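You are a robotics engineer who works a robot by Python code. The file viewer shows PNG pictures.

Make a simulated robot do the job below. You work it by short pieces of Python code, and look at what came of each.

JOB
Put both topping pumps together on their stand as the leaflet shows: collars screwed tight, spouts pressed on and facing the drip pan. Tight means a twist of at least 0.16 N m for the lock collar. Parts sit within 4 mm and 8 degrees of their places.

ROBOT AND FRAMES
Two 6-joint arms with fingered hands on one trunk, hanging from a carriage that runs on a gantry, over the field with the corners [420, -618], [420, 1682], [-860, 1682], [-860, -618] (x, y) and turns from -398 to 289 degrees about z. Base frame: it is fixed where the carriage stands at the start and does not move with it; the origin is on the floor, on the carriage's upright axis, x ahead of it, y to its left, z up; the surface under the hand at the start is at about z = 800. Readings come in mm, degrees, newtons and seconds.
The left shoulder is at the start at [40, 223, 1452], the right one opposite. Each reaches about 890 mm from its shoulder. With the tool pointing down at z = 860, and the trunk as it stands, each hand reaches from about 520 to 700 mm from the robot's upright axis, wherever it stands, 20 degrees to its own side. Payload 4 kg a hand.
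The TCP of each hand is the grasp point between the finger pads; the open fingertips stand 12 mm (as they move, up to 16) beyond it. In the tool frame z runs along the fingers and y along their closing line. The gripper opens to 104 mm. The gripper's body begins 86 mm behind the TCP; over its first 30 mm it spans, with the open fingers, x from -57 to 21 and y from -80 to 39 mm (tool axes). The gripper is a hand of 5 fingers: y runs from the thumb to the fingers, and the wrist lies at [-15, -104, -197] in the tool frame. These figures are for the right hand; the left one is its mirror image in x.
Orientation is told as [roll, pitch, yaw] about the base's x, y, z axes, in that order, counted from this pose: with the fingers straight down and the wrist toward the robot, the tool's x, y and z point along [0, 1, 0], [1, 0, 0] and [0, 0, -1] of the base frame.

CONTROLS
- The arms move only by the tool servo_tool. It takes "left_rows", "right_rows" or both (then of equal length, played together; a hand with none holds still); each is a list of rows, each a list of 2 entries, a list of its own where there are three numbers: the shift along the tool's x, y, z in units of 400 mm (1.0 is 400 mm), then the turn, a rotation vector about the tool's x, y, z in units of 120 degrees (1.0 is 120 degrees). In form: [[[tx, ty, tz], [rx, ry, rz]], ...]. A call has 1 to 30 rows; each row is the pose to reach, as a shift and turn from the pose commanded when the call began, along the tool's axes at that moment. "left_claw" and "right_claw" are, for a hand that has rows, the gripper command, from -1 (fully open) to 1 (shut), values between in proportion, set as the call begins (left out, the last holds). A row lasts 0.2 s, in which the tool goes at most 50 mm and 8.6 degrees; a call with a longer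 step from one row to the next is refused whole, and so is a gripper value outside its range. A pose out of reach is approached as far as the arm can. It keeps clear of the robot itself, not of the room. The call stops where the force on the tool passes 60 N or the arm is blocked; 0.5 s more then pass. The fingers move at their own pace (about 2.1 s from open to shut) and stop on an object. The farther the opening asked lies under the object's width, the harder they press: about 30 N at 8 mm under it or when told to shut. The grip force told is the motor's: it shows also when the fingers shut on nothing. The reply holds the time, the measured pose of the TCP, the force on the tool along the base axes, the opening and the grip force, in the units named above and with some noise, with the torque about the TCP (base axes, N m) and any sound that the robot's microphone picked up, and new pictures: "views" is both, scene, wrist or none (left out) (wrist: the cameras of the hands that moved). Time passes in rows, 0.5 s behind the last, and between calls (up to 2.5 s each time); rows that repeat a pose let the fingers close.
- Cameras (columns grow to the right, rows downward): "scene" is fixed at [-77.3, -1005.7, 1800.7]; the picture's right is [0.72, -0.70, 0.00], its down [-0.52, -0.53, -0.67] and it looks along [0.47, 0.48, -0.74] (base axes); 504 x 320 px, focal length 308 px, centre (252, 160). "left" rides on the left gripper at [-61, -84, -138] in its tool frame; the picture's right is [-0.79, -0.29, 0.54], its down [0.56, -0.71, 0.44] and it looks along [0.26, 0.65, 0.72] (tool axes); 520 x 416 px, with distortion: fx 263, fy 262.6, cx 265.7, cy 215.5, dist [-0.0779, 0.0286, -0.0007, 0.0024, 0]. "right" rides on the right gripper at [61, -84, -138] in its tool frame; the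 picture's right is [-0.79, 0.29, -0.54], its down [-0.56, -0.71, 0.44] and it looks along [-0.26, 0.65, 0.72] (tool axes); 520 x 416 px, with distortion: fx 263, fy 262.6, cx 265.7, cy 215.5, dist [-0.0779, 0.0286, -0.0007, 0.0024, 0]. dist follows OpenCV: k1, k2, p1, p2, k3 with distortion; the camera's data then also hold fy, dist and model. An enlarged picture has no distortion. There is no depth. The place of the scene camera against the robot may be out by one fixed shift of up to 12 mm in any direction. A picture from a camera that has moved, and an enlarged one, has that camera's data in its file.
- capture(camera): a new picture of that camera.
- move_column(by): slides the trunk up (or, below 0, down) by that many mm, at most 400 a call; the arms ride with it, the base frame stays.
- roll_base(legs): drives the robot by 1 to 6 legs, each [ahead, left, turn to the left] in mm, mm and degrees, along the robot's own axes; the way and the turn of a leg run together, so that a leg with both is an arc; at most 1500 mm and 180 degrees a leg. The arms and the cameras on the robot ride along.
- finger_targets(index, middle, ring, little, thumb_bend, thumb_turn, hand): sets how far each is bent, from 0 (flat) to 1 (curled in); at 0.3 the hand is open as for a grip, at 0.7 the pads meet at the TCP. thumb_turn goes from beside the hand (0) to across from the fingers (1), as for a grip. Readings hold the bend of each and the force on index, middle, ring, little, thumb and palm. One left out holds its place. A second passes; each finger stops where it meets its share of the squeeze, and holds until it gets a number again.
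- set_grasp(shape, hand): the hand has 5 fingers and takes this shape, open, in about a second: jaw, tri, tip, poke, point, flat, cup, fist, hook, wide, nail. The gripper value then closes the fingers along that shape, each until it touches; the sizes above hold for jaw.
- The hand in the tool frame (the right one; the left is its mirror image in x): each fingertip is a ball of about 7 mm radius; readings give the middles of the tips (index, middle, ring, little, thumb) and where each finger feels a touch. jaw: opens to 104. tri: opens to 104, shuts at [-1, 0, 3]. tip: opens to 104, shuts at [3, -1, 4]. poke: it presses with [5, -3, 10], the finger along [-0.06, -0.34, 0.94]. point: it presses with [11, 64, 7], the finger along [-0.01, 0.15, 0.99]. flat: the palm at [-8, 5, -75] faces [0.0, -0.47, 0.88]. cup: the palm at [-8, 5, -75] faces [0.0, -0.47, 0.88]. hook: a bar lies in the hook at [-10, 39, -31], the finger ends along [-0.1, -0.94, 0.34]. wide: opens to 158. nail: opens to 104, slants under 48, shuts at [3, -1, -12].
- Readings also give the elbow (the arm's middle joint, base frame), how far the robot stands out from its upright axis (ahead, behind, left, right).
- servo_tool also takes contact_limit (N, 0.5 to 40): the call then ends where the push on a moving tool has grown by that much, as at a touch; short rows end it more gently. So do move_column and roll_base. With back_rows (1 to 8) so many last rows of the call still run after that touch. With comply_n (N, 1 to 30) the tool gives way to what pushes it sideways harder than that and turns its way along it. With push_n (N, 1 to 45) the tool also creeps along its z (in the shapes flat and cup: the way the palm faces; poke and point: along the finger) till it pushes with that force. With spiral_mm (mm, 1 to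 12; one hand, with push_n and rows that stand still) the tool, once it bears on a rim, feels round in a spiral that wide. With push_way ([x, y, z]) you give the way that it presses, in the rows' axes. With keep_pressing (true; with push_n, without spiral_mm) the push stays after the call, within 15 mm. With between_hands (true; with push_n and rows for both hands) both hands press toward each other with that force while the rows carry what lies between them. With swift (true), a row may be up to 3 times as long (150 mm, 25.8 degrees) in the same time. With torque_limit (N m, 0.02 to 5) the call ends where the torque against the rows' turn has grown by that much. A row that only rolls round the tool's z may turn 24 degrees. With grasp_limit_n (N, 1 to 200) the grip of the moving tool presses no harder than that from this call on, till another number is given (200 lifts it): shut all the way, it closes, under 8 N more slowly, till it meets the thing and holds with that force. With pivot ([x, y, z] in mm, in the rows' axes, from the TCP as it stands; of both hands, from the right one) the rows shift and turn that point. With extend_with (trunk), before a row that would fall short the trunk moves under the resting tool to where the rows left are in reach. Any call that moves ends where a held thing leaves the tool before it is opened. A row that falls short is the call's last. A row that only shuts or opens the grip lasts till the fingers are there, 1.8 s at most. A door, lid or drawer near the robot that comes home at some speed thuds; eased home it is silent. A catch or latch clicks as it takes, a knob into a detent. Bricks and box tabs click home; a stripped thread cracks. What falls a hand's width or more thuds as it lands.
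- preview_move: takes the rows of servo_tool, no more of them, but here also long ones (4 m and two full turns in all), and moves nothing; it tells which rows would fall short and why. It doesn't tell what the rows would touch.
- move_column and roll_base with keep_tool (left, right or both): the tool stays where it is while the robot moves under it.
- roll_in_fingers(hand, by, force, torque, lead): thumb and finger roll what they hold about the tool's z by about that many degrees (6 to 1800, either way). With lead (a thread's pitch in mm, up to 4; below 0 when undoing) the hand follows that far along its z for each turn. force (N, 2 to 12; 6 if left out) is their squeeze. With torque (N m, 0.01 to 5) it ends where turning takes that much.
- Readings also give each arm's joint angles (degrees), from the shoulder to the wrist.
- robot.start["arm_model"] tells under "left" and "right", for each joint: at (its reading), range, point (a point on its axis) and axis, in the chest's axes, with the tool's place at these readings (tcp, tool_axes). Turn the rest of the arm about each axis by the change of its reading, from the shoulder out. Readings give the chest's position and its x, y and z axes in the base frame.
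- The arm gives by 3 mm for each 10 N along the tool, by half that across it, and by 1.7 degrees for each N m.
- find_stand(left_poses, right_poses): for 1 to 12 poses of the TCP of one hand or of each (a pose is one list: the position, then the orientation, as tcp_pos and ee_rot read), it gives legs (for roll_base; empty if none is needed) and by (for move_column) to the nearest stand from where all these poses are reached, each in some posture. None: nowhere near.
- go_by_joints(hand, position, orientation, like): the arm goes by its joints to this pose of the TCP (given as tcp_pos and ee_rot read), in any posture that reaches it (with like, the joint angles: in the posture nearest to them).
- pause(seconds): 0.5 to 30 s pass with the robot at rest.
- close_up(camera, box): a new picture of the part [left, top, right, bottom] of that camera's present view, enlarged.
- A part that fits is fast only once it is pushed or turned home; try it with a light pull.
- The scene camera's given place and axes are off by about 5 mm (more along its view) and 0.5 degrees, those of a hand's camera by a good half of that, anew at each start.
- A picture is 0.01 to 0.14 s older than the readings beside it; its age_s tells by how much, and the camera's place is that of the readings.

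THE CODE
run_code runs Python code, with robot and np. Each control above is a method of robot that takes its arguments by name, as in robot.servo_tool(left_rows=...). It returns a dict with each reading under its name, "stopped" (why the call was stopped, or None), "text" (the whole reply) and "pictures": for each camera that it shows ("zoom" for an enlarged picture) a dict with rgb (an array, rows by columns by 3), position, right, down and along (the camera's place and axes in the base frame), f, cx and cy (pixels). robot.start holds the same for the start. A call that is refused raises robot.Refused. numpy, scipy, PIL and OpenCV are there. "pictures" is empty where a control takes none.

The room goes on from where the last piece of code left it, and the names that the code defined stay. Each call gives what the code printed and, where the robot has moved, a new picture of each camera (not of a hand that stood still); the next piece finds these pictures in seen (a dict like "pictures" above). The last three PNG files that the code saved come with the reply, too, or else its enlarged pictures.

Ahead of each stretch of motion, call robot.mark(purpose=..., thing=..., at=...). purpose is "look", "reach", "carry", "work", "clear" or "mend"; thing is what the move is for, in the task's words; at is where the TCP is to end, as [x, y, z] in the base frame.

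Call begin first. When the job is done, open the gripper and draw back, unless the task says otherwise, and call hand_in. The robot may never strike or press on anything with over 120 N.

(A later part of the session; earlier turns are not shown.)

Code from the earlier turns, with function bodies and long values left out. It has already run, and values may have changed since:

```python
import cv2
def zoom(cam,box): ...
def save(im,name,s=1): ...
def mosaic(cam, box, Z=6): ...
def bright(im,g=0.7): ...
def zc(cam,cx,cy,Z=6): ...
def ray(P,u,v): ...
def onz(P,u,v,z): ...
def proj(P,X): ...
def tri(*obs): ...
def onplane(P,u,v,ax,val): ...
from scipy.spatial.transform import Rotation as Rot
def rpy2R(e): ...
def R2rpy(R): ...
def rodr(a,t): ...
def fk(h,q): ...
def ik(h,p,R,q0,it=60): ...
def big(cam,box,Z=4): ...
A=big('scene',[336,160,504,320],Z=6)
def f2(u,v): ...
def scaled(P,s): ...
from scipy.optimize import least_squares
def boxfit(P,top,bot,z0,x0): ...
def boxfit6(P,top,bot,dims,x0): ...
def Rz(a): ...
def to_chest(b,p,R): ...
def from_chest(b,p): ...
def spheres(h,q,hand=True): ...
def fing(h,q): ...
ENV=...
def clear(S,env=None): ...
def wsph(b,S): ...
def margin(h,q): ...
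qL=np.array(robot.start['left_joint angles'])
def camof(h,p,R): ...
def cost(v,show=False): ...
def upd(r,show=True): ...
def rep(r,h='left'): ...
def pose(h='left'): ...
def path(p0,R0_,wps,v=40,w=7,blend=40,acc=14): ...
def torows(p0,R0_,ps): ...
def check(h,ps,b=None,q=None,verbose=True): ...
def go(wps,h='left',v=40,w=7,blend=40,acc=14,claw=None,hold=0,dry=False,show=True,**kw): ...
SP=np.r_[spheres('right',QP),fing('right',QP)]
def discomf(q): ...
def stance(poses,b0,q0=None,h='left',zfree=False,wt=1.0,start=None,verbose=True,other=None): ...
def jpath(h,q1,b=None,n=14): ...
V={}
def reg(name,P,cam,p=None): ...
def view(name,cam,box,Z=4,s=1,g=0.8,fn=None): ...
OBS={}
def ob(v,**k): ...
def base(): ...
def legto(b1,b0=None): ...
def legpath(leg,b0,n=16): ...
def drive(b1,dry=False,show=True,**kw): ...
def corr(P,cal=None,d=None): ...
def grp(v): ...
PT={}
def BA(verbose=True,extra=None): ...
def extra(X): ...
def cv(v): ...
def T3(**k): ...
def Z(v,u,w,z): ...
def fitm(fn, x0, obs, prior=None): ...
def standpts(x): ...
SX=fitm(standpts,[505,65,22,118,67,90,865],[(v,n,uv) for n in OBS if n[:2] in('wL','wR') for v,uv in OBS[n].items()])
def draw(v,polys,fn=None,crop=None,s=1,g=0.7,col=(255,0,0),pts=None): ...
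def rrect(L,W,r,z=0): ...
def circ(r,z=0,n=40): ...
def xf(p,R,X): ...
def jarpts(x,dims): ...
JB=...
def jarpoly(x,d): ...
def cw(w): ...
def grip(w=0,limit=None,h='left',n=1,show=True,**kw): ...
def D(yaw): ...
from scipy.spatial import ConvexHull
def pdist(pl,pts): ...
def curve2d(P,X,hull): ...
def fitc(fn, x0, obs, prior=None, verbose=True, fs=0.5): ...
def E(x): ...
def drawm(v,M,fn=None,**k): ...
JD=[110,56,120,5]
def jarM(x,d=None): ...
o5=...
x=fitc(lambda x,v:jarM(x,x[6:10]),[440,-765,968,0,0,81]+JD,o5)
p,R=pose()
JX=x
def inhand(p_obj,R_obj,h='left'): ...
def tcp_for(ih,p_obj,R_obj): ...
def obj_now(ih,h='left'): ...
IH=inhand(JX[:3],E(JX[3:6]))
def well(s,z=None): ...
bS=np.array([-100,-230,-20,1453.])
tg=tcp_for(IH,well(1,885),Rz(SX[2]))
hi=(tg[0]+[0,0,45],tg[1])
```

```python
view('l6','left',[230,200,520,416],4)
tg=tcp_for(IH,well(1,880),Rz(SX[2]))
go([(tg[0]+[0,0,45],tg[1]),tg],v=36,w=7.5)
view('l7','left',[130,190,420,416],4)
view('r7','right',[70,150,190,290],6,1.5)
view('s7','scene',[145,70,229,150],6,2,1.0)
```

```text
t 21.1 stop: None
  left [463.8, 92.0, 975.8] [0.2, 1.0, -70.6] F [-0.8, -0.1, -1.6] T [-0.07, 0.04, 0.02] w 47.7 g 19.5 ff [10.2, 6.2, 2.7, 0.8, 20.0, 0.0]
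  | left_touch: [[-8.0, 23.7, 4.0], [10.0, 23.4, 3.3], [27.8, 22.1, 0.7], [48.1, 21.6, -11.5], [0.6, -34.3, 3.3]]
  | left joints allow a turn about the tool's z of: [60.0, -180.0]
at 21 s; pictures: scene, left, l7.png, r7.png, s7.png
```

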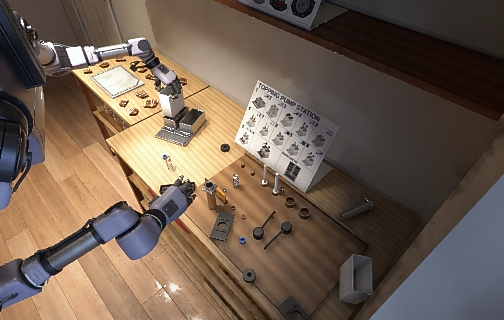

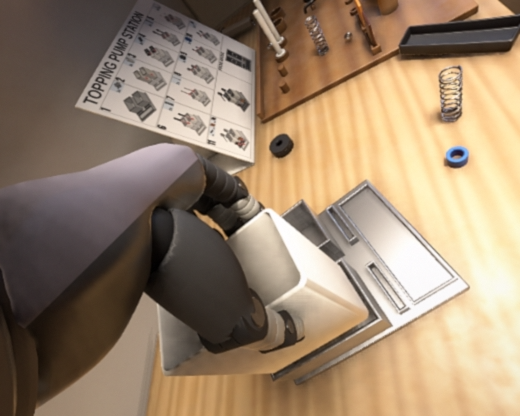

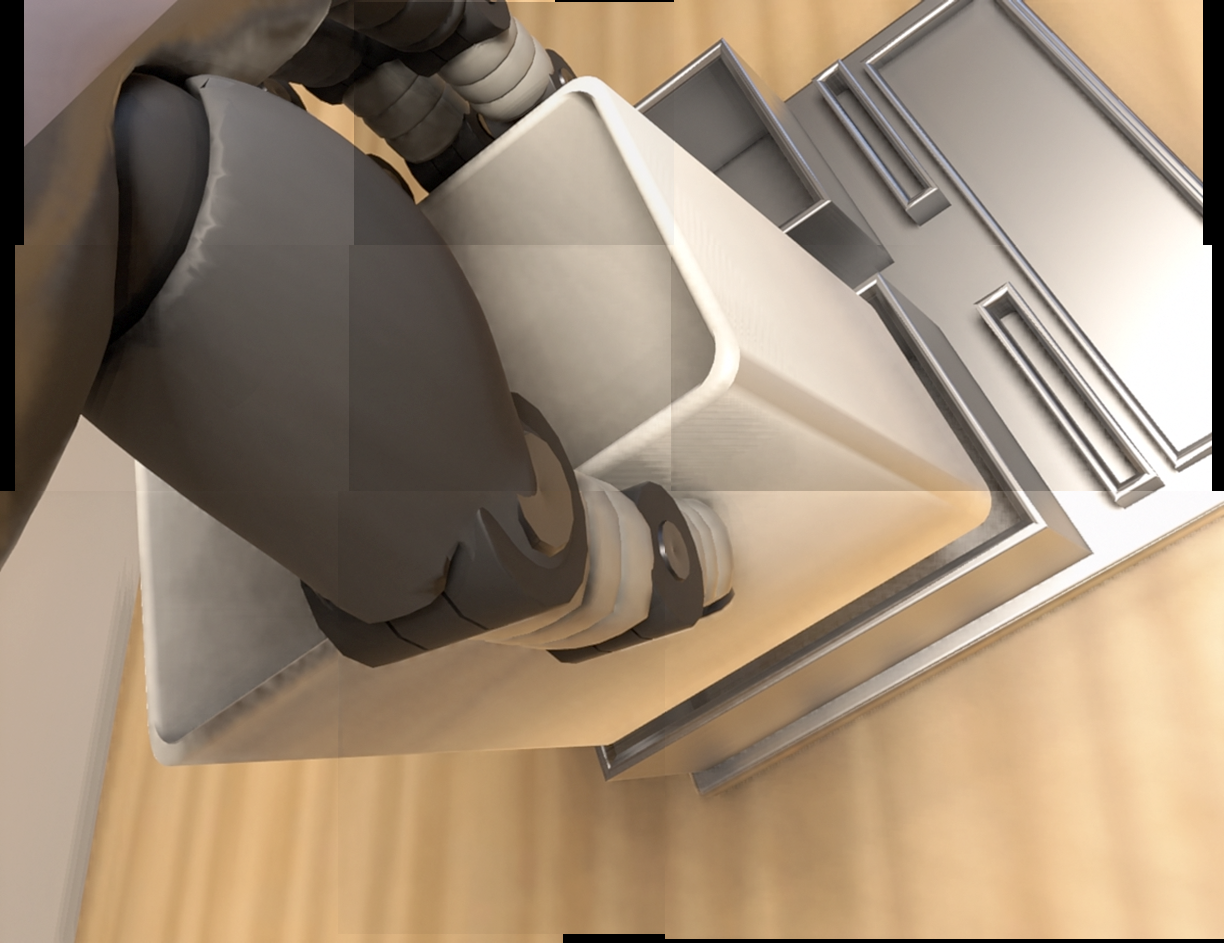

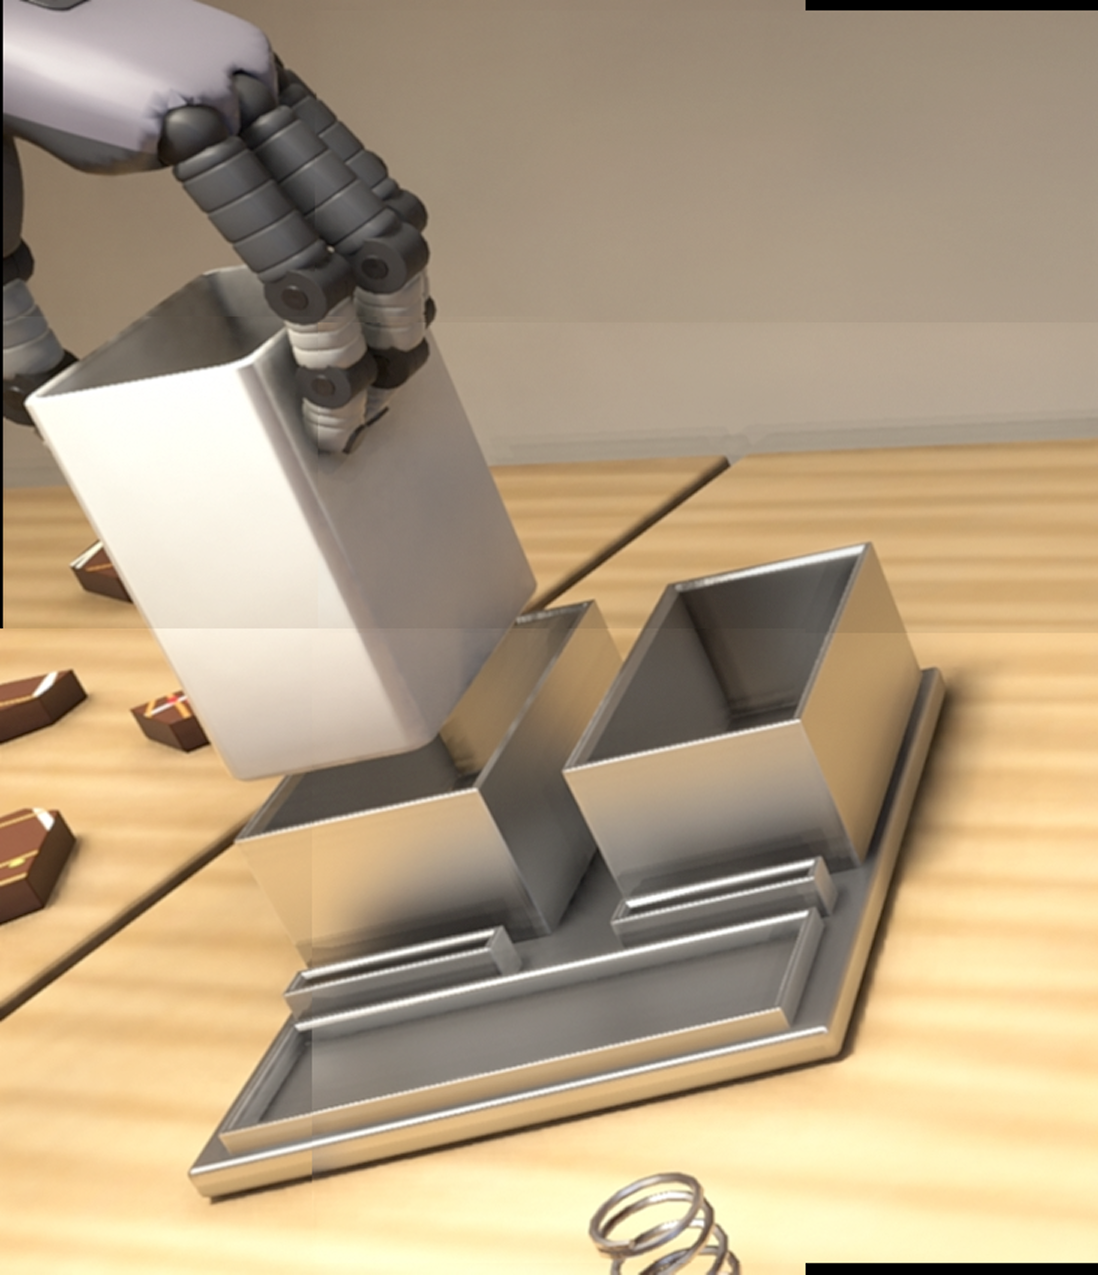

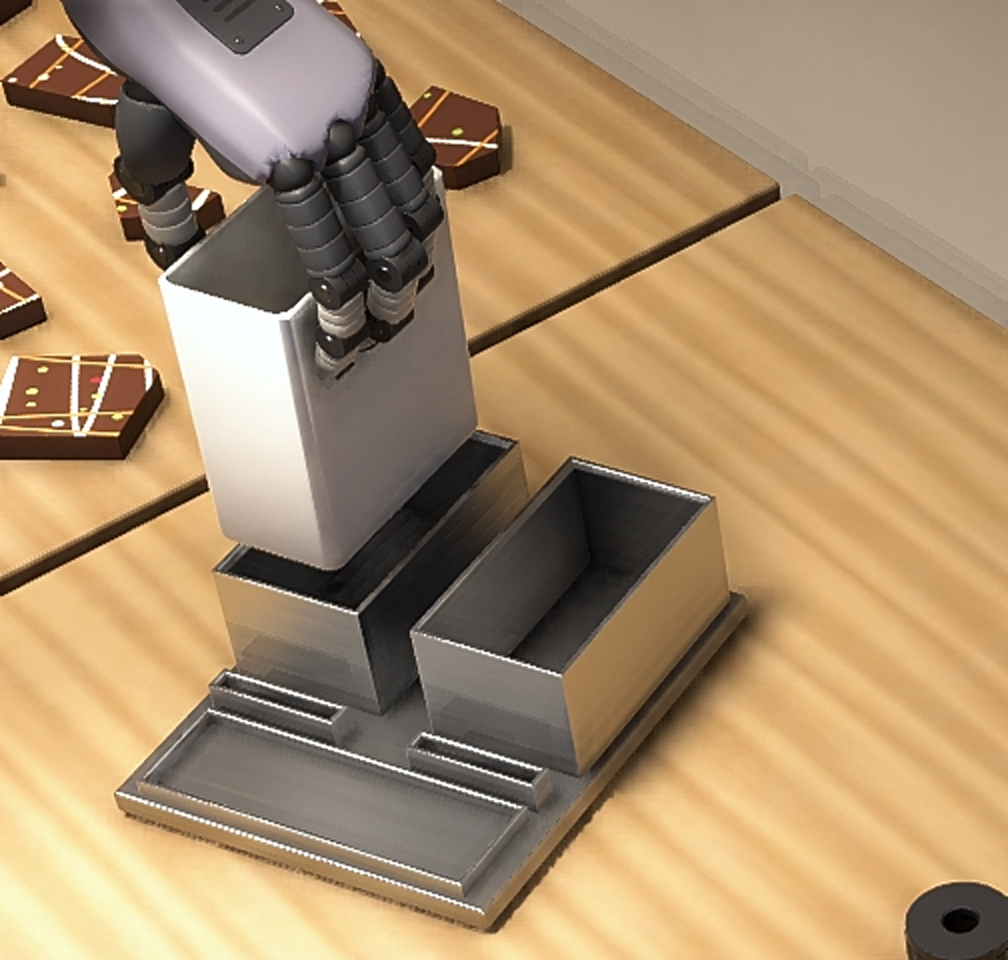

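```python
view('l7b','left',[200,0,520,310],4)
save(bright(V['l6']['rgb'],0.9),'a.png')
```

```text
at 21 s; pictures: l7b.png, a.png
```

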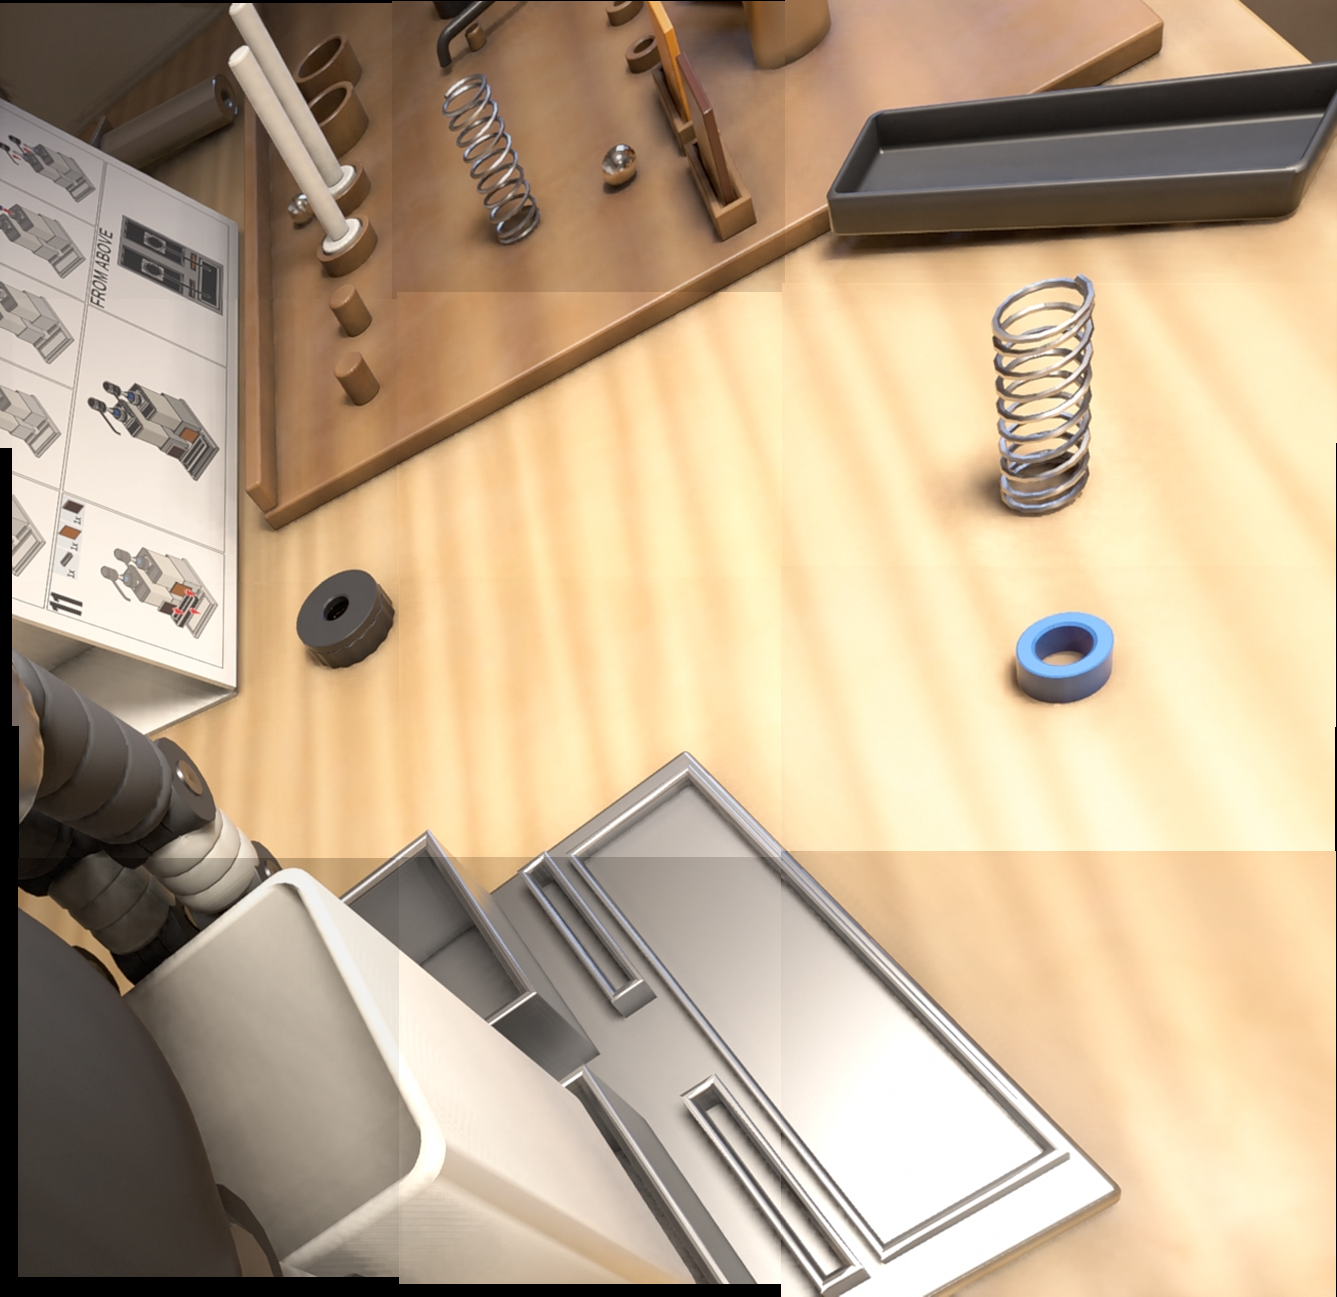

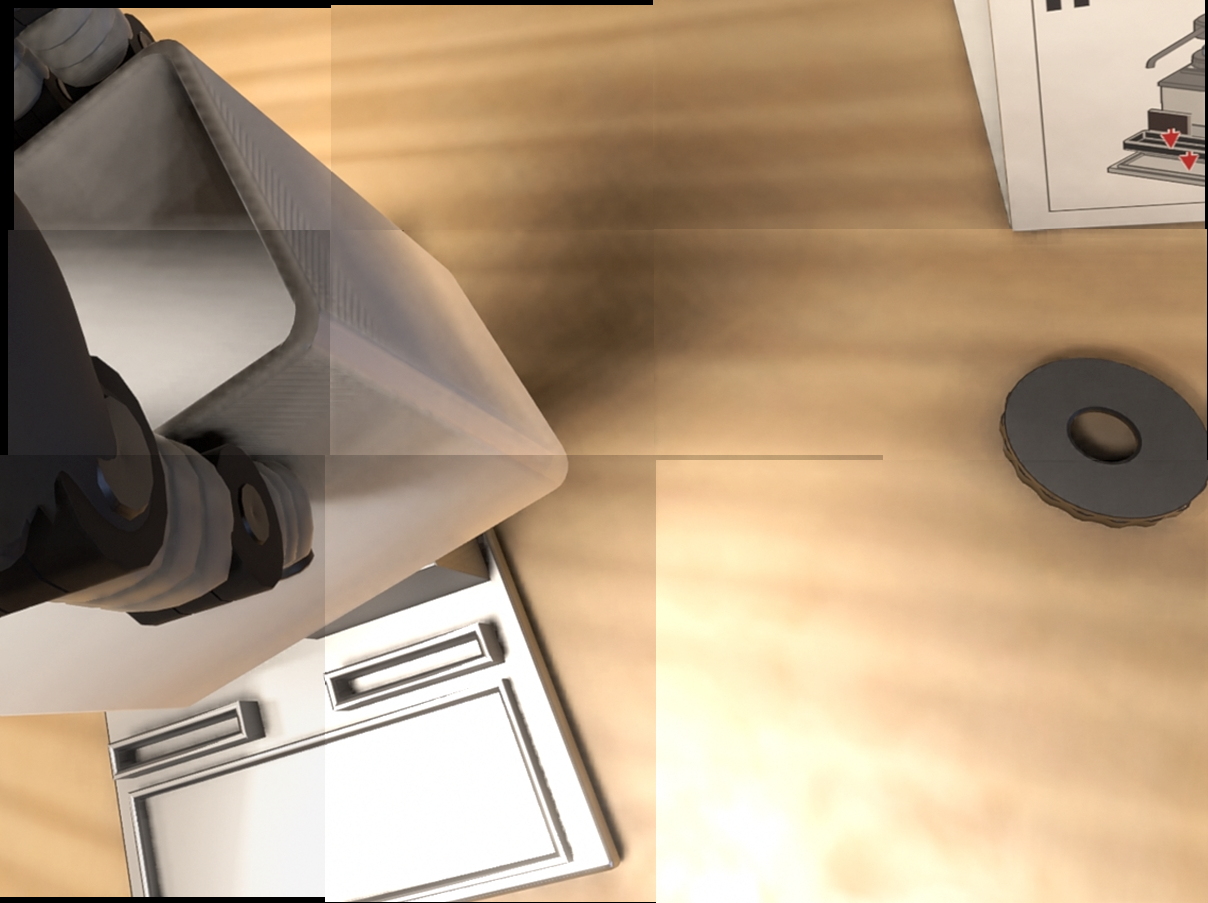

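```python
ob('l7',wRfr=(723,38),wRfl=(831,200),wLfr=(878,274),wLfl=(1047,524),wLbl=(606,781))
ob('l7b',wRfr=(428,830),wRfl=(537,993),wLfr=(584,1067),pFR=(686,751),pFL=(1120,1190),collar=(338,608),ringL=(1064,644),springL=(1042,310),ball=(620,164),spring=(464,92),peg1=(347,362),peg2=(342,295),p1=(239,55),p2=(239,11),lf2=(222,668),leafl=(224,553),leaf2=(226,367),lf4=(63,492),lf6=(88,311),barBb=(226,96),ring1=(643,47))
ob('l6',collar=(1104,435),lf2=(1049,211),leafBL=(1013,231),pFR=(613,866))
ob('r7',wLfl=(234,841),wLfr=(479,791),wRfl=(563,771),wRfr=(801,720),wLbr=(595,599),wRbl=(669,585),wRbr=(870,542),pFL=(188,1174),pFR=(832,1034),springL=(645,1215))
ob('s7',wLfl=(213,570),wLfr=(359,612),wRfl=(410,632),wRfr=(563,674),wLbr=(519,440),wRbl=(571,457),wRbr=(716,497))
del OBS['lAb']['r3'], OBS['g3']['r1'], OBS['g6']['r1']; OBS['lAb']['r3']=(303,955)
names=BA(extra=extra)
for n in names: print(n,PT[n],end='; ')
print()
SX=fitm(standpts,SX,[(v,n,uv) for n in OBS if n[:2] in('wL','wR') for v,uv in OBS[n].items()])
o7=[('l7','H',[(430,198),(500,135),(565,83),(585,76),(700,166),(800,245),(866,298),(930,396),(988,492),(988,515),(975,529),(800,632),(615,739),(400,754),(250,762),(168,765),(152,745),(143,600),(137,480)]),
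 ('r7','H',[(27,402),(120,334),(205,273),(130,592),(232,774),(245,780),(330,764),(425,744),(480,673),(537,588),(500,500),(440,360)]),('r7','top',[(130,385),(230,368)]),
 ('s7','H',[(161,277),(230,212),(192,410),(222,535),(270,554),(328,569),(400,502),(476,425),(460,300),(443,180)]),('s7','top',[(220,299),(270,313)])]
x=fitc(lambda x,v:jarM(x,x[6:10]),list(well(1,880))+[0,0,22.4]+JD,o7)
print('well',well(1),SX[2]); IH=inhand(x[:3],E(x[3:6])); print(IH[0]); JX=x
```

```text
scene [-2.93, -6.28, 8.46, 0.56, 0.08, 0.03] sd [1.94, 2.31, 1.66, 0.1, 0.08, 0.07]
left [1.71, 0.94, -0.73, 0.12, -0.14, 0.07] sd [0.88, 1.02, 0.9, 0.1, 0.1, 0.07]
right [-0.36, 1.39, 2.64, 0.09, -0.28, -0.11] sd [0.92, 1.22, 0.95, 0.09, 0.09, 0.07]
rms 1.578082346355196 {('lf6', 'Rr'): [-5.0, -0.0], ('g1', 'r1'): [4.0, 0.0], ('wLbl', 'r2'): [-5.0, 1.0], ('lAb', 'r3'): [-2.0, -6.0], ('lAd', 'r3'): [1.0, 5.0]}
g1 [710.9 374.1 814. ]; g3 [562.3 430.1 813.6]; g4 [469.8 346.6 814. ]; g5 [458.  335.9 814.4]; g6 [452.7 327.8 814.5]; g7 [482.6 323.5 813.7]; g8 [453.7 307.9 814. ]; g9 [488.6 417.1 814.5]; g11 [577.2 322.9 818.2]; slab [541.9 503.4 812.6]; wLfl [419.9 115.4 864.5]; wLfr [445.9  53.5 864.4]; wLbl [530.7 161.  864.4]; wLbr [556.3  99.2 864.4]; wRfl [454.7  30.6 864.5]; wRbl [565.3  75.8 864.4]; ringL [306.  -56.1 813.3]; slab2 [350.7 513.1 807.4]; wRbr [591.5  14.  864.4]; wRfr [481.  -32.  864.5]; collar [ 532.9 -200.3  816.7]; peg1 [ 509.9 -343.6  832. ]; peg2 [ 510.  -403.5  831.9]; railtop [ 566.1 -294.3  826.8]; railbot [ 565.  -295.2  812.2]; p1 [ 510.4 -473.1  925.8]; p2 [ 510.5 -533.1  925.5]; spring [ 417.8 -401.5  880.9]; ball [ 367.9 -388.5  820.7]; ring1 [ 340.4 -473.2  819.5]; leafl [ 599.2 -282.3  812.1]; leaf2 [ 599.7 -443.7  811.9]; cardh [ 328.8 -438.7  823.4]; leafTL [ 746.  -192.9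 1065. ]; leafBL [ 595.6 -193.4  805.1]; lf1 [ 728.9 -202.6 1039.5]; lf2 [ 599.  -202.4  811.9]; lf3 [ 684.  -282.2  964.9]; lf4 [ 642.3 -282.2  886.8]; lf5 [ 728.4 -282.8 1038.6]; pFL [344.8  89.6 810.5]; pFR [408.9 -66.9 810.4]; springL [ 287.9 -123.8  867.4]; barA [ 287.9 -412.7  948.8]; ball2 [ 538.2 -542.2  820.7]; sp2 [ 415.2 -672.9  837.3]; barBb [ 599.2 -784.3  817. ]; lf6 [ 643.7 -441.9  885.3]; sp1 [ 329.8 -616.7  836.4]; collar2 [ 200.4 -703.8  829.9]; ringR [ 270.2 -598.9  827.3]; ring2 [ 340.6 -528.2  819.5]; leafTR [ 748.3 -613.7 1064.9]; lAa [ 317.9 -502.8  826.1]; lAb [ 224.6 -559.7  825.9]; lAc [ 194.  -510.9  826. ]; lAd [ 288.3 -453.3  826.2]; lBa [ 248.5 -837.8  826.7]; lBd [ 195.3 -832.9  821.2]; 
fit [505.67, 64.67, 22.4, 119.57, 67.37, 91.94, 864.38] res mm [-0.2, 0.4, -0.3, -0.4, 0.2, 0.1, -0.5, -0.9, -0.1, -0.0, 0.5, -0.0, -0.1, 0.3, 1.0, 0.1, 0.1, 0.4, -0.7, 0.2, 0.1, 0.4, -0.5, 0.6, 1.3, -0.6, -0.6, -0.7, -0.3, 0.8, 0.1, -0.2, 0.0, -0.5, -0.4, -0.4, -0.3, 1.2, -1.1, -0.2, -0.6, -0.9, -0.2, -1.3, -4.0, 0.6, 0.3, 0.0, 0.1, -0.3, 1.0, -0.3, 0.5, 0.1, 1.0, -1.0, -0.0, 1.8, -0.2, -0.2, 0.2, 0.3, -0.3, 0.4, 0.2, 0.8, 0.4, 0.1, 0.7, -0.9, 0.2, 0.7, -0.1, 0.3, 0.8, -0.7, -0.2, 0.2, -0.3, -0.1, 0.5, 0.1, 0.8, -0.3, 0.2, -0.6, -0.1, -0.4, -0.1, 0.1, -0.0, -0.0, 0.1, -0.2, -0.2, -0.1, 0.1, -0.2, -0.5, 0.0, 0.0, -1.1, -0.2, 0.2, 0.2, 0.2, -0.2, 0.2, -0.6, -0.4, -1.1, 0.7, 0.2, 0.1, -0.4, 1.0, -0.1, 0.4, 0.1, 0.3, -0.3, 0.3, -0.4, 1.0]
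fit [485.05, 108.94, 879.65, 0.81, 0.76, 22.89, 107.51, 55.7, 117.93, 3.65] sd [0.15, 0.17, 0.16, 0.12, 0.11, 0.12, 0.32, 0.34, 0.22, 0.55] 
 res [0.6, -0.4, -0.3, -0.3, -0.2, -0.3, -0.3, -0.1, 0.7, 0.2, -0.8, -0.2, 0.7, 0.3, -0.2, -0.2, -0.0, -0.1, 0.2, -0.1, 0.5, -0.0, -0.1, 1.0, 0.4, -0.0, -0.1, -0.5, -0.2, 0.7, 0.1, 0.3, 0.8, -0.2, -0.9, 0.3, 0.1, -1.1, -0.0, 1.7, 0.9, 0.1, -1.4, -0.6, -0.7]
well [488.2 107.2 864.4] 22.399453487136793
[25.3 -7.2 96.4]
at 21 s; pictures: none, as the robot has not moved
```

```python
JD=[108,56,118,4]
t1=tcp_for(IH,well(1,872),Rz(SX[2])); t2=tcp_for(IH,well(1,806),Rz(SX[2]))
r=go([t1,t2],v=8,w=2,blend=3,acc=4,contact_limit=5)
print(obj_now(IH)[0])
```

```text
t 24.8 stop: stopped in row 11 (left hand): the force on the tool changed by as much as was asked; the commanded pose now lies on the row's line, as far along as the tool got
  left [466.0, 90.3, 909.9] [1.1, 0.1, -70.9] F [0.2, 0.7, -1.1] T [-0.01, 0.02, 0.03] w 46.8 g 20.6 ff [9.5, 6.7, 3.1, 1.0, 20.7, 0.1]
  | left_touch: [[-8.5, 24.9, 3.5], [9.6, 22.9, 2.9], [28.0, 21.9, 0.3], [47.4, 21.3, -11.8], [-0.6, -34.0, 3.0]]
  | left joints allow a turn about the tool's z of: [60.0, -240.0]
  | stopped in row 11 (left hand): the force on the tool changed by as much as was asked; the commanded pose now lies on the row's line, as far along as the tool got
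[489.3 106.2 814. ]
at 25 s; pictures: scene, left
```

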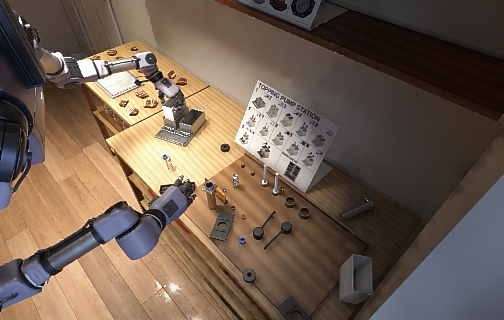

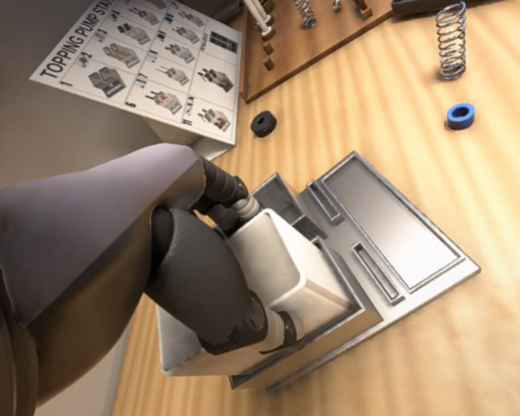

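```python
def press(n,rows=3,h='left',show=True,**kw):
    return upd(robot.servo_tool(**{h+'_rows':[[[0,0,0],[0,0,0]]]*rows},push_n=n,**kw),show)
r=press(4,4); print(obj_now(IH)[0], r.get('left_mean force'))
```

```text
t 26.1 stop: None
  left [464.7, 89.4, 909.6] [1.1, 0.1, -70.7] F [-2.1, 1.2, 2.5] T [0.04, 0.01, 0.08] w 46.7 g 19.9 ff [9.4, 6.0, 2.5, 0.6, 20.4, 0.1]
  | left_touch: [[-8.2, 23.6, 3.8], [10.1, 22.8, 3.1], [28.0, 22.2, 0.3], [48.5, 20.2, -12.3], [0.0, -33.3, 3.2]]
  | left joints allow a turn about the tool's z of: [60.0, -240.0]
[487.9 105.4 813.7] [-1.73, 1.41, 2.26]
at 26 s; pictures: scene
```

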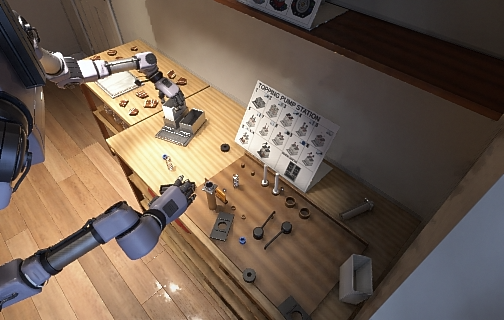

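```python
reg('A',A,'scene')
def azline(v,u,w):
    o,d=ray(cv(v),u,w); n=np.array([-d[1],d[0]]); n/=np.linalg.norm(n); return n,n@o[:2]
L_=[azline('r3',997,25),azline('r3',1044,200),azline('r5',662,20),azline('r5',782,490),azline('A',505,440),azline('A',850,0),azline('A',680,230)]
for n,c in L_: print('y at x=815: %.1f'%((c-n[0]*815)/n[1]),'at 830: %.1f'%((c-n[0]*830)/n[1]))
print('table back edge',Z('l2',350,570,802),Z('l2',600,477,802),Z('s2',720,150,802))
print('table right edge',Z('r3',1215,425,802),Z('r3',1355,570,802),Z('l3',1080,5,802),Z('l3',1230,95,802))
print('table front',Z('r3',420,1060,802),Z('r3',1280,680,802))
for z in (-1005,-1015,-1025):
    print(z,'win edge',onplane(cv('r3'),1404,30,1,z),onplane(cv('r3'),1412,150,1,z),onplane(cv('A'),196,958,1,z-20), 'sill',onplane(cv('r3'),1260,315,1,z),onplane(cv('r3'),1265,345,1,z),onplane(cv('r3'),1412,475,1,z))
ob_=[('C2','H',[(645,548),(750,572),(858,610),(868,830),(877,1040),(770,1105),(668,1160),(570,1137),(472,1100),(474,900),(478,712),(560,628)]),('C2','top',[(632,700),(633,900)]),
('r4','H',[(591,240),(635,220),(680,203),(770,217),(865,235),(872,360),(878,487),(848,512),(812,536),(720,511),(623,484),(606,360)]),('r4','top',[(700,260),(780,275)]),
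('l3','H',[(1240,96),(1400,112),(1530,124),(1222,110),(1190,250),(1183,350),(1186,412),(1350,462),(1530,513)])]
JB=fitc(lambda x,v:jarM(x),JB,ob_)
print(jarM(JB)['top'][[2,7,12,17]])
drawm('r4',jarM(JB),'a.png',crop=(540,150,979,600),s=2)
save(bright(big('right',[230,0,420,300],3)['rgb']),'b.png')
```

```text
y at x=815: -1015.2 at 830: -1018.2
y at x=815: -1016.9 at 830: -1019.9
y at x=815: -1018.8 at 830: -1021.8
y at x=815: -1019.0 at 830: -1022.0
y at x=815: -1019.7 at 830: -1020.1
y at x=815: -1018.1 at 830: -1018.5
y at x=815: -1022.7 at 830: -1023.2
table back edge [807.7  23.  802. ] [ 804.4 -152.6  802. ] [805.9 160.6 802. ]
table right edge [ 378.7 -996.8  802. ] [ 209.6 -998.9  802. ] [ 603.1 -994.9  802. ] [ 522.5 -997.5  802. ]
table front [ 171.3 -596.7  802. ] [ 163.9 -935.3  802. ]
-1005 win edge [  126.  -1005.   1074.8] [  128.  -1005.   1034.3] [  201.4 -1025.   1180.8] sill [  294.2 -1005.    907. ] [  294.4 -1005.    889.6] [  152.7 -1005.    887.4]
-1015 win edge [  143.2 -1015.   1069.9] [  145.3 -1015.   1027.3] [  296.5 -1035.    965.9] sill [  320.2 -1015.    893.4] [  320.3 -1015.    875.1] [  171.3 -1015.    872.7]
-1025 win edge [  160.3 -1025.   1065.1] [  162.6 -1025.   1020.3] [  391.7 -1045.    751.1] sill [  346.2 -1025.    879.7] [  346.3 -1025.    860.5] [  189.8 -1025.    858. ]
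fit [408.19, -942.13, 809.52, 6.87, -4.76, 35.02] sd [0.27, 0.19, 0.24, 0.16, 0.14, 0.2] 
 res [-1.5, -1.1, -1.1, -0.6, -0.6, 0.2, 0.3, 0.5, 0.5, 0.3, 0.4, -0.3, 0.4, 0.8, 1.4, 2.0, -0.2, -1.0, -1.0, -1.2, -1.9, -2.0, -0.7, 0.4, 0.1, 1.5, -0.2, -0.4, 1.3, 2.1, 2.2, -0.1, 0.2, -0.5, -0.1, -1.5, -2.3]
[[  435.9  -907.4   933.9]
 [  349.7  -967.8   925.1]
 [  380.7 -1011.1   918.7]
 [  466.9  -950.7   927.5]]
at 26 s; pictures: a.png, b.png
```

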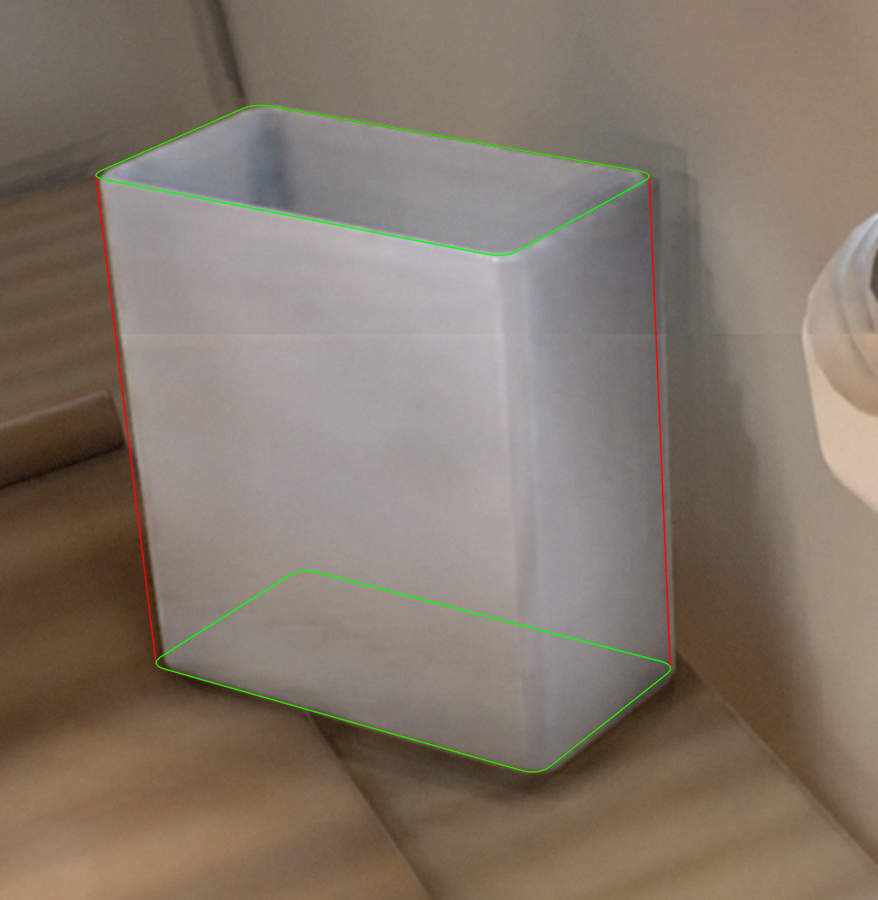

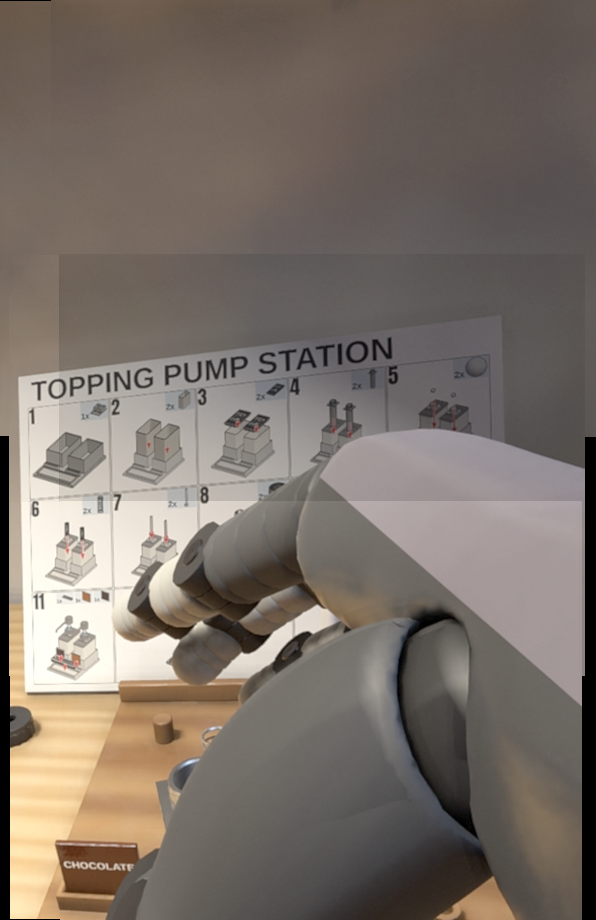

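```python
ENV.update(side=([-3000,-2000,0],[2000,-1017,3000]),back=([820,-3000,0],[2000,3000,3000]),sill=([-2000,-1100,860],[310,-980,925]),table=([160,-1000,0],[900,225,805]),
 leaf1=([593,-615,800],[800,-190,870]),leaf2=([630,-615,800],[800,-190,935]),leaf3=([668,-615,800],[800,-190,1000]),leaf4=([705,-615,800],[800,-190,1070]),shelf=([570,-1100,1375],[900,3000,1800]),bracket=([640,-130,1230],[900,30,1400]))
RJ=E(JB[3:6]); 
pg=JB[:3]+RJ@np.array([22,0,118-24]); 
Rg=RJ@Rot.from_euler('x',-3.5,degrees=True).as_matrix()@D(-90)
print(pg,R2rpy(Rg),Rg[:,2])
for c in [(-20,62,-42),(-18,52,3),(-24,50,-85)]: print(pg+Rg@np.array(c))
pre=(pg+[0,22,125],Rg)
bB=stance([pre,(pg,Rg)],base(),start=[-100,-560,-65,1453],q0=qL)
bB2=np.array([-120,-540,-66,1453]); check('left',[pre,(pg,Rg)],b=bB2,q=qL); print(to_chest(bB2,*pre)[0],R2rpy(to_chest(bB2,*pre)[1]),clear(wsph(bB2,SP)))
print(to_chest(base(),*pose())[0])
```

```text
[ 426.2 -943.2  904.4] [  4.8   3.4 -54.7] [ 0.   0.1 -1. ]
[  444.2 -1009.2   940.8]
[ 441.7 -995.6  896.8]
[  432.6 -1005.8   984. ]
   q [ 31.4   6.8   0.   71.6  -9.6 -72.8  19.5] e 0.0 (40.0, 'side', 18) chest [ 629.8  376.6 -422.6] [ 4.8  3.4 22.9]
   q [ 38.6   4.9   0.   34.9 -16.2 -44.2  27.8] e 0.0 (18.0, 'side', 18) chest [ 651.3  371.8 -547.6] [ 4.8  3.4 22.9]
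base [ -77.1 -387.3  -77.6 1452. ] other (236.0, 'side', 23) cost 75
check left n 2 ikerr 0.0 margin 27 dq 29 clear (18.0, 'side', 18) q [ 21.6   3.5   0.   64.9  -8.1 -54.2  12.1]
[ 570.4  344.  -423.6] [ 4.8  3.4 11.3] (76.0, 'side', 23)
[ 428.8  493.  -542.4]
at 26 s; pictures: none, as the robot has not moved
```

```python
Rg=RJ@Rot.from_euler('x',-6,degrees=True).as_matrix()@D(-90)
pre=(pg+[0,25,125],Rg)
bB=np.array([-110,-510,-68,1453.]); check('left',[pre,(pg,Rg)],b=bB,q=qL)
def travel(b1,P):
    c=to_chest(np.r_[b1[:3],base()[3]],*P); b=base(); return from_chest(b,c[0]),Rz(b[2])@c[1]
p,R=pose()
robot.mark(purpose='clear',thing='first jar',at=[float(p[0]),float(p[1]),990])
grip(80)
robot.mark(purpose='reach',thing='second jar',at=[float(a) for a in pg])
tv=travel(bB,pre); print(tv[0],R2rpy(tv[1]))
go([(p+[0,0,95],R),tv],v=42,w=8,blend=35)
drive(bB)
r=upd(robot.set_grasp(shape='tri',hand='left')); print(r['left_fingertips'],r['left_bend'])
view('l8','left',[200,130,480,416],4,g=0.6)
view('r8','right',[90,70,260,260],6,g=0.7)
```

```text
check left n 2 ikerr 0.0 margin 26 dq 31 clear (21.0, 'side', 18) q [ 22.5   3.    0.   62.3 -11.1 -50.6  15.6]
t 29.2 stop: None
  left [466.5, 89.8, 910.1] [1.3, 0.1, -70.9] F [0.3, -0.2, -0.2] T [-0.02, 0.01, 0.0] w 78.9 g 0.1 ff [0.0, 0.0, 0.0, 0.0, 0.1, 0.0]
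  | left joints allow a turn about the tool's z of: [60.0, -240.0]
[ 558.  -100.9 1029.4] [ 4.8  0.9 -6.2]
t 32.3 stop: None
  left [558.0, -101.4, 1027.2] [4.6, 0.9, -6.1] F [-0.6, -0.4, 0.2] T [0.03, 0.0, -0.01] w 79.0 g 0.1 ff [0.0, 0.0, 0.0, 0.0, 0.0, 0.0]
  | left joints allow a turn about the tool's z of: [120.0, -120.0]
leg [ 190.2 -210.6  -48.7] {'left': (21.0, 'leaf3', 19), 'right': (106.0, 'side', 23)} ymin -510 tcp max x 593 end [ 425.9 -918.7 1027.2]
t 34.7 stop: None
  left [426.1, -921.4, 1027.1] [4.8, 1.0, -54.8] F [-0.2, -0.8, -0.2] T [0.03, -0.05, 0.02] w 79.0 g 0.0 ff [0.1, 0.0, 0.1, 0.0, 0.0, 0.1]
t 35.6 stop: None
  left [426.7, -920.2, 1027.0] [4.7, 0.8, -54.8] F [-0.6, 0.5, 0.7] T [0.0, -0.03, -0.04] w 98.0 g 0.2 ff [0.0, 0.0, 0.0, 0.0, 0.1, 0.0]
[[-11.1, 56.5, 3.5], [10.3, 58.4, 3.6], [25.9, -6.2, -52.0], [42.0, -10.5, -56.3], [-0.4, -58.8, 2.0]] [0.31, 0.3, 0.93, 0.93, 0.33, 0.98]
at 36 s; pictures: scene, right, left, l8.png, r8.png
```

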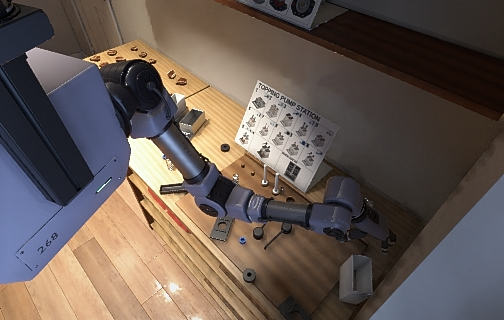

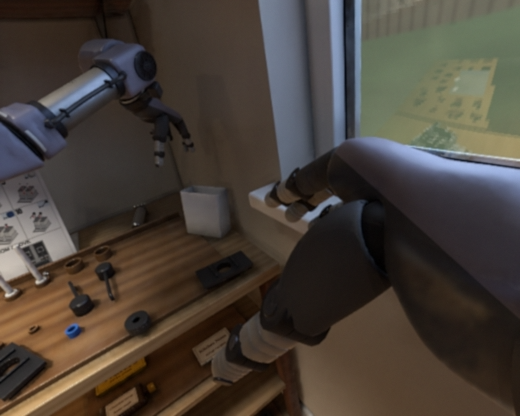

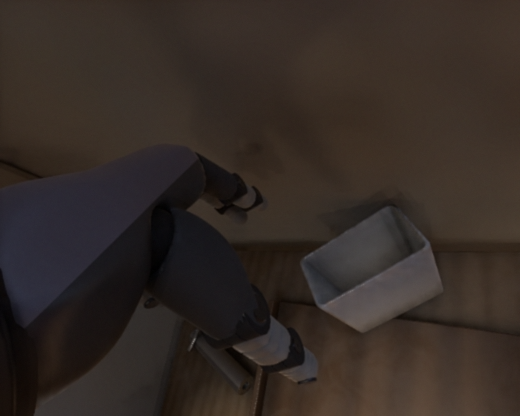

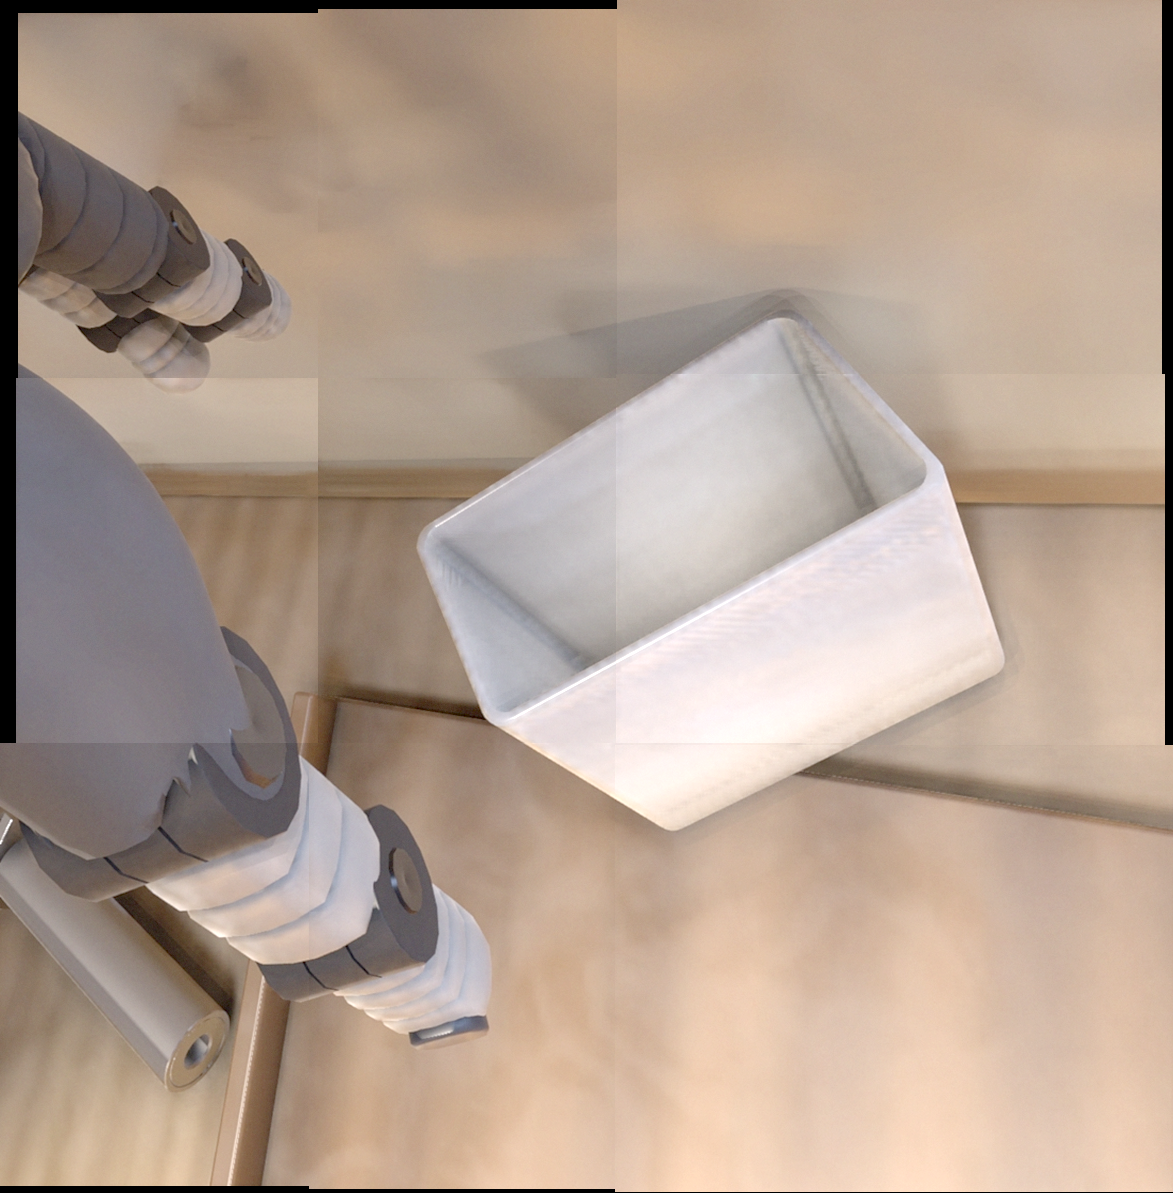

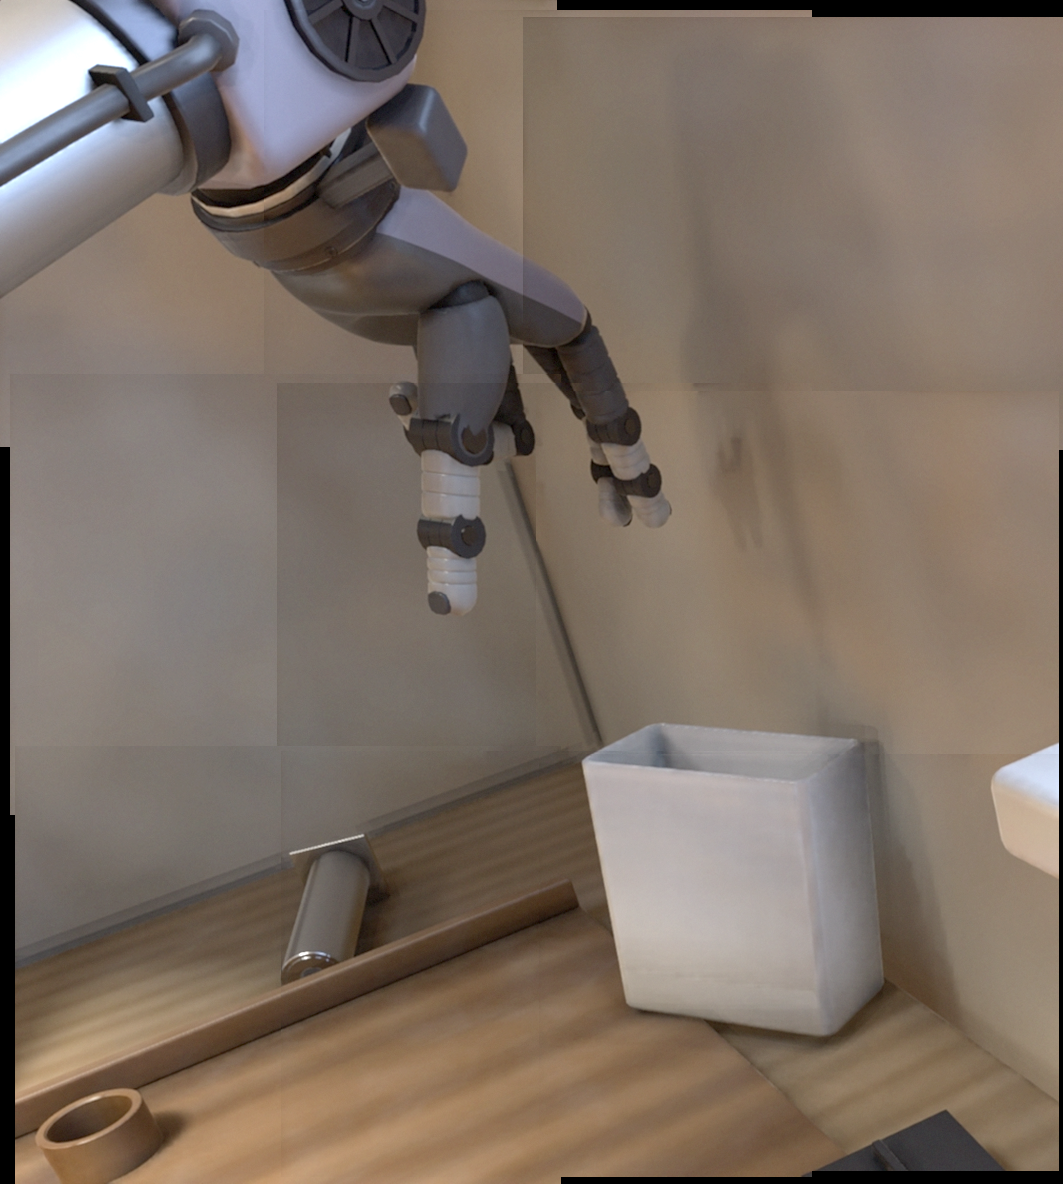

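```python
o8=[('l8','H',[(417,546),(428,527),(600,417),(765,312),(790,308),(865,383),(940,463),(975,570),(1004,660),(995,674),(830,756),(675,830),(580,775),(484,714),(450,630)]),
('r8','H',[(583,762),(620,741),(660,724),(760,731),(858,739),(871,860),(883,985),(857,1012),(828,1035),(730,1022),(628,1005),(604,880)]),('r8','top',[(700,774),(780,781)])]
x=fitc(lambda x,v:jarM(x),JB,o8); print(JB)
drawm('l8',jarM(x),'a.png',crop=(380,270,1050,860)); JB=x
RJ=E(JB[3:6]); pg=JB[:3]+RJ@np.array([22,0,118-23]); Rg=RJ@Rot.from_euler('x',-6,degrees=True).as_matrix()@D(-90)
print(pg,R2rpy(Rg),pg+Rg@[-20,58,-42],pg+Rg@[-18,52,3])
print(Z('l8',400,497,802),Z('l8',1100,507,802))
```

```text
fit [407.23, -941.5, 810.33, 6.14, -4.07, 35.12] sd [0.38, 0.23, 0.18, 0.17, 0.21, 0.22] 
 res [0.1, 0.1, -0.1, -0.1, 0.3, -0.3, -0.6, 1.3, 1.1, -1.2, -0.9, -0.2, -0.1, -0.6, -0.3, 0.6, 0.2, -0.5, -0.4, -0.1, 0.4, -0.1, -0.2, 0.0, 0.1, 0.8, 0.9, -0.1, 0.3]
[ 408.2 -942.1  809.5    6.9   -4.8   35. ]
[ 425.5 -941.   906.1] [  4.1   0.1 -54.9] [  440.2 -1001.7   946.4] [ 440.9 -993.8  901.7]
[ 557.2 -995.3  802. ] [ 326.8 -994.4  802. ]
at 36 s; pictures: a.png
```

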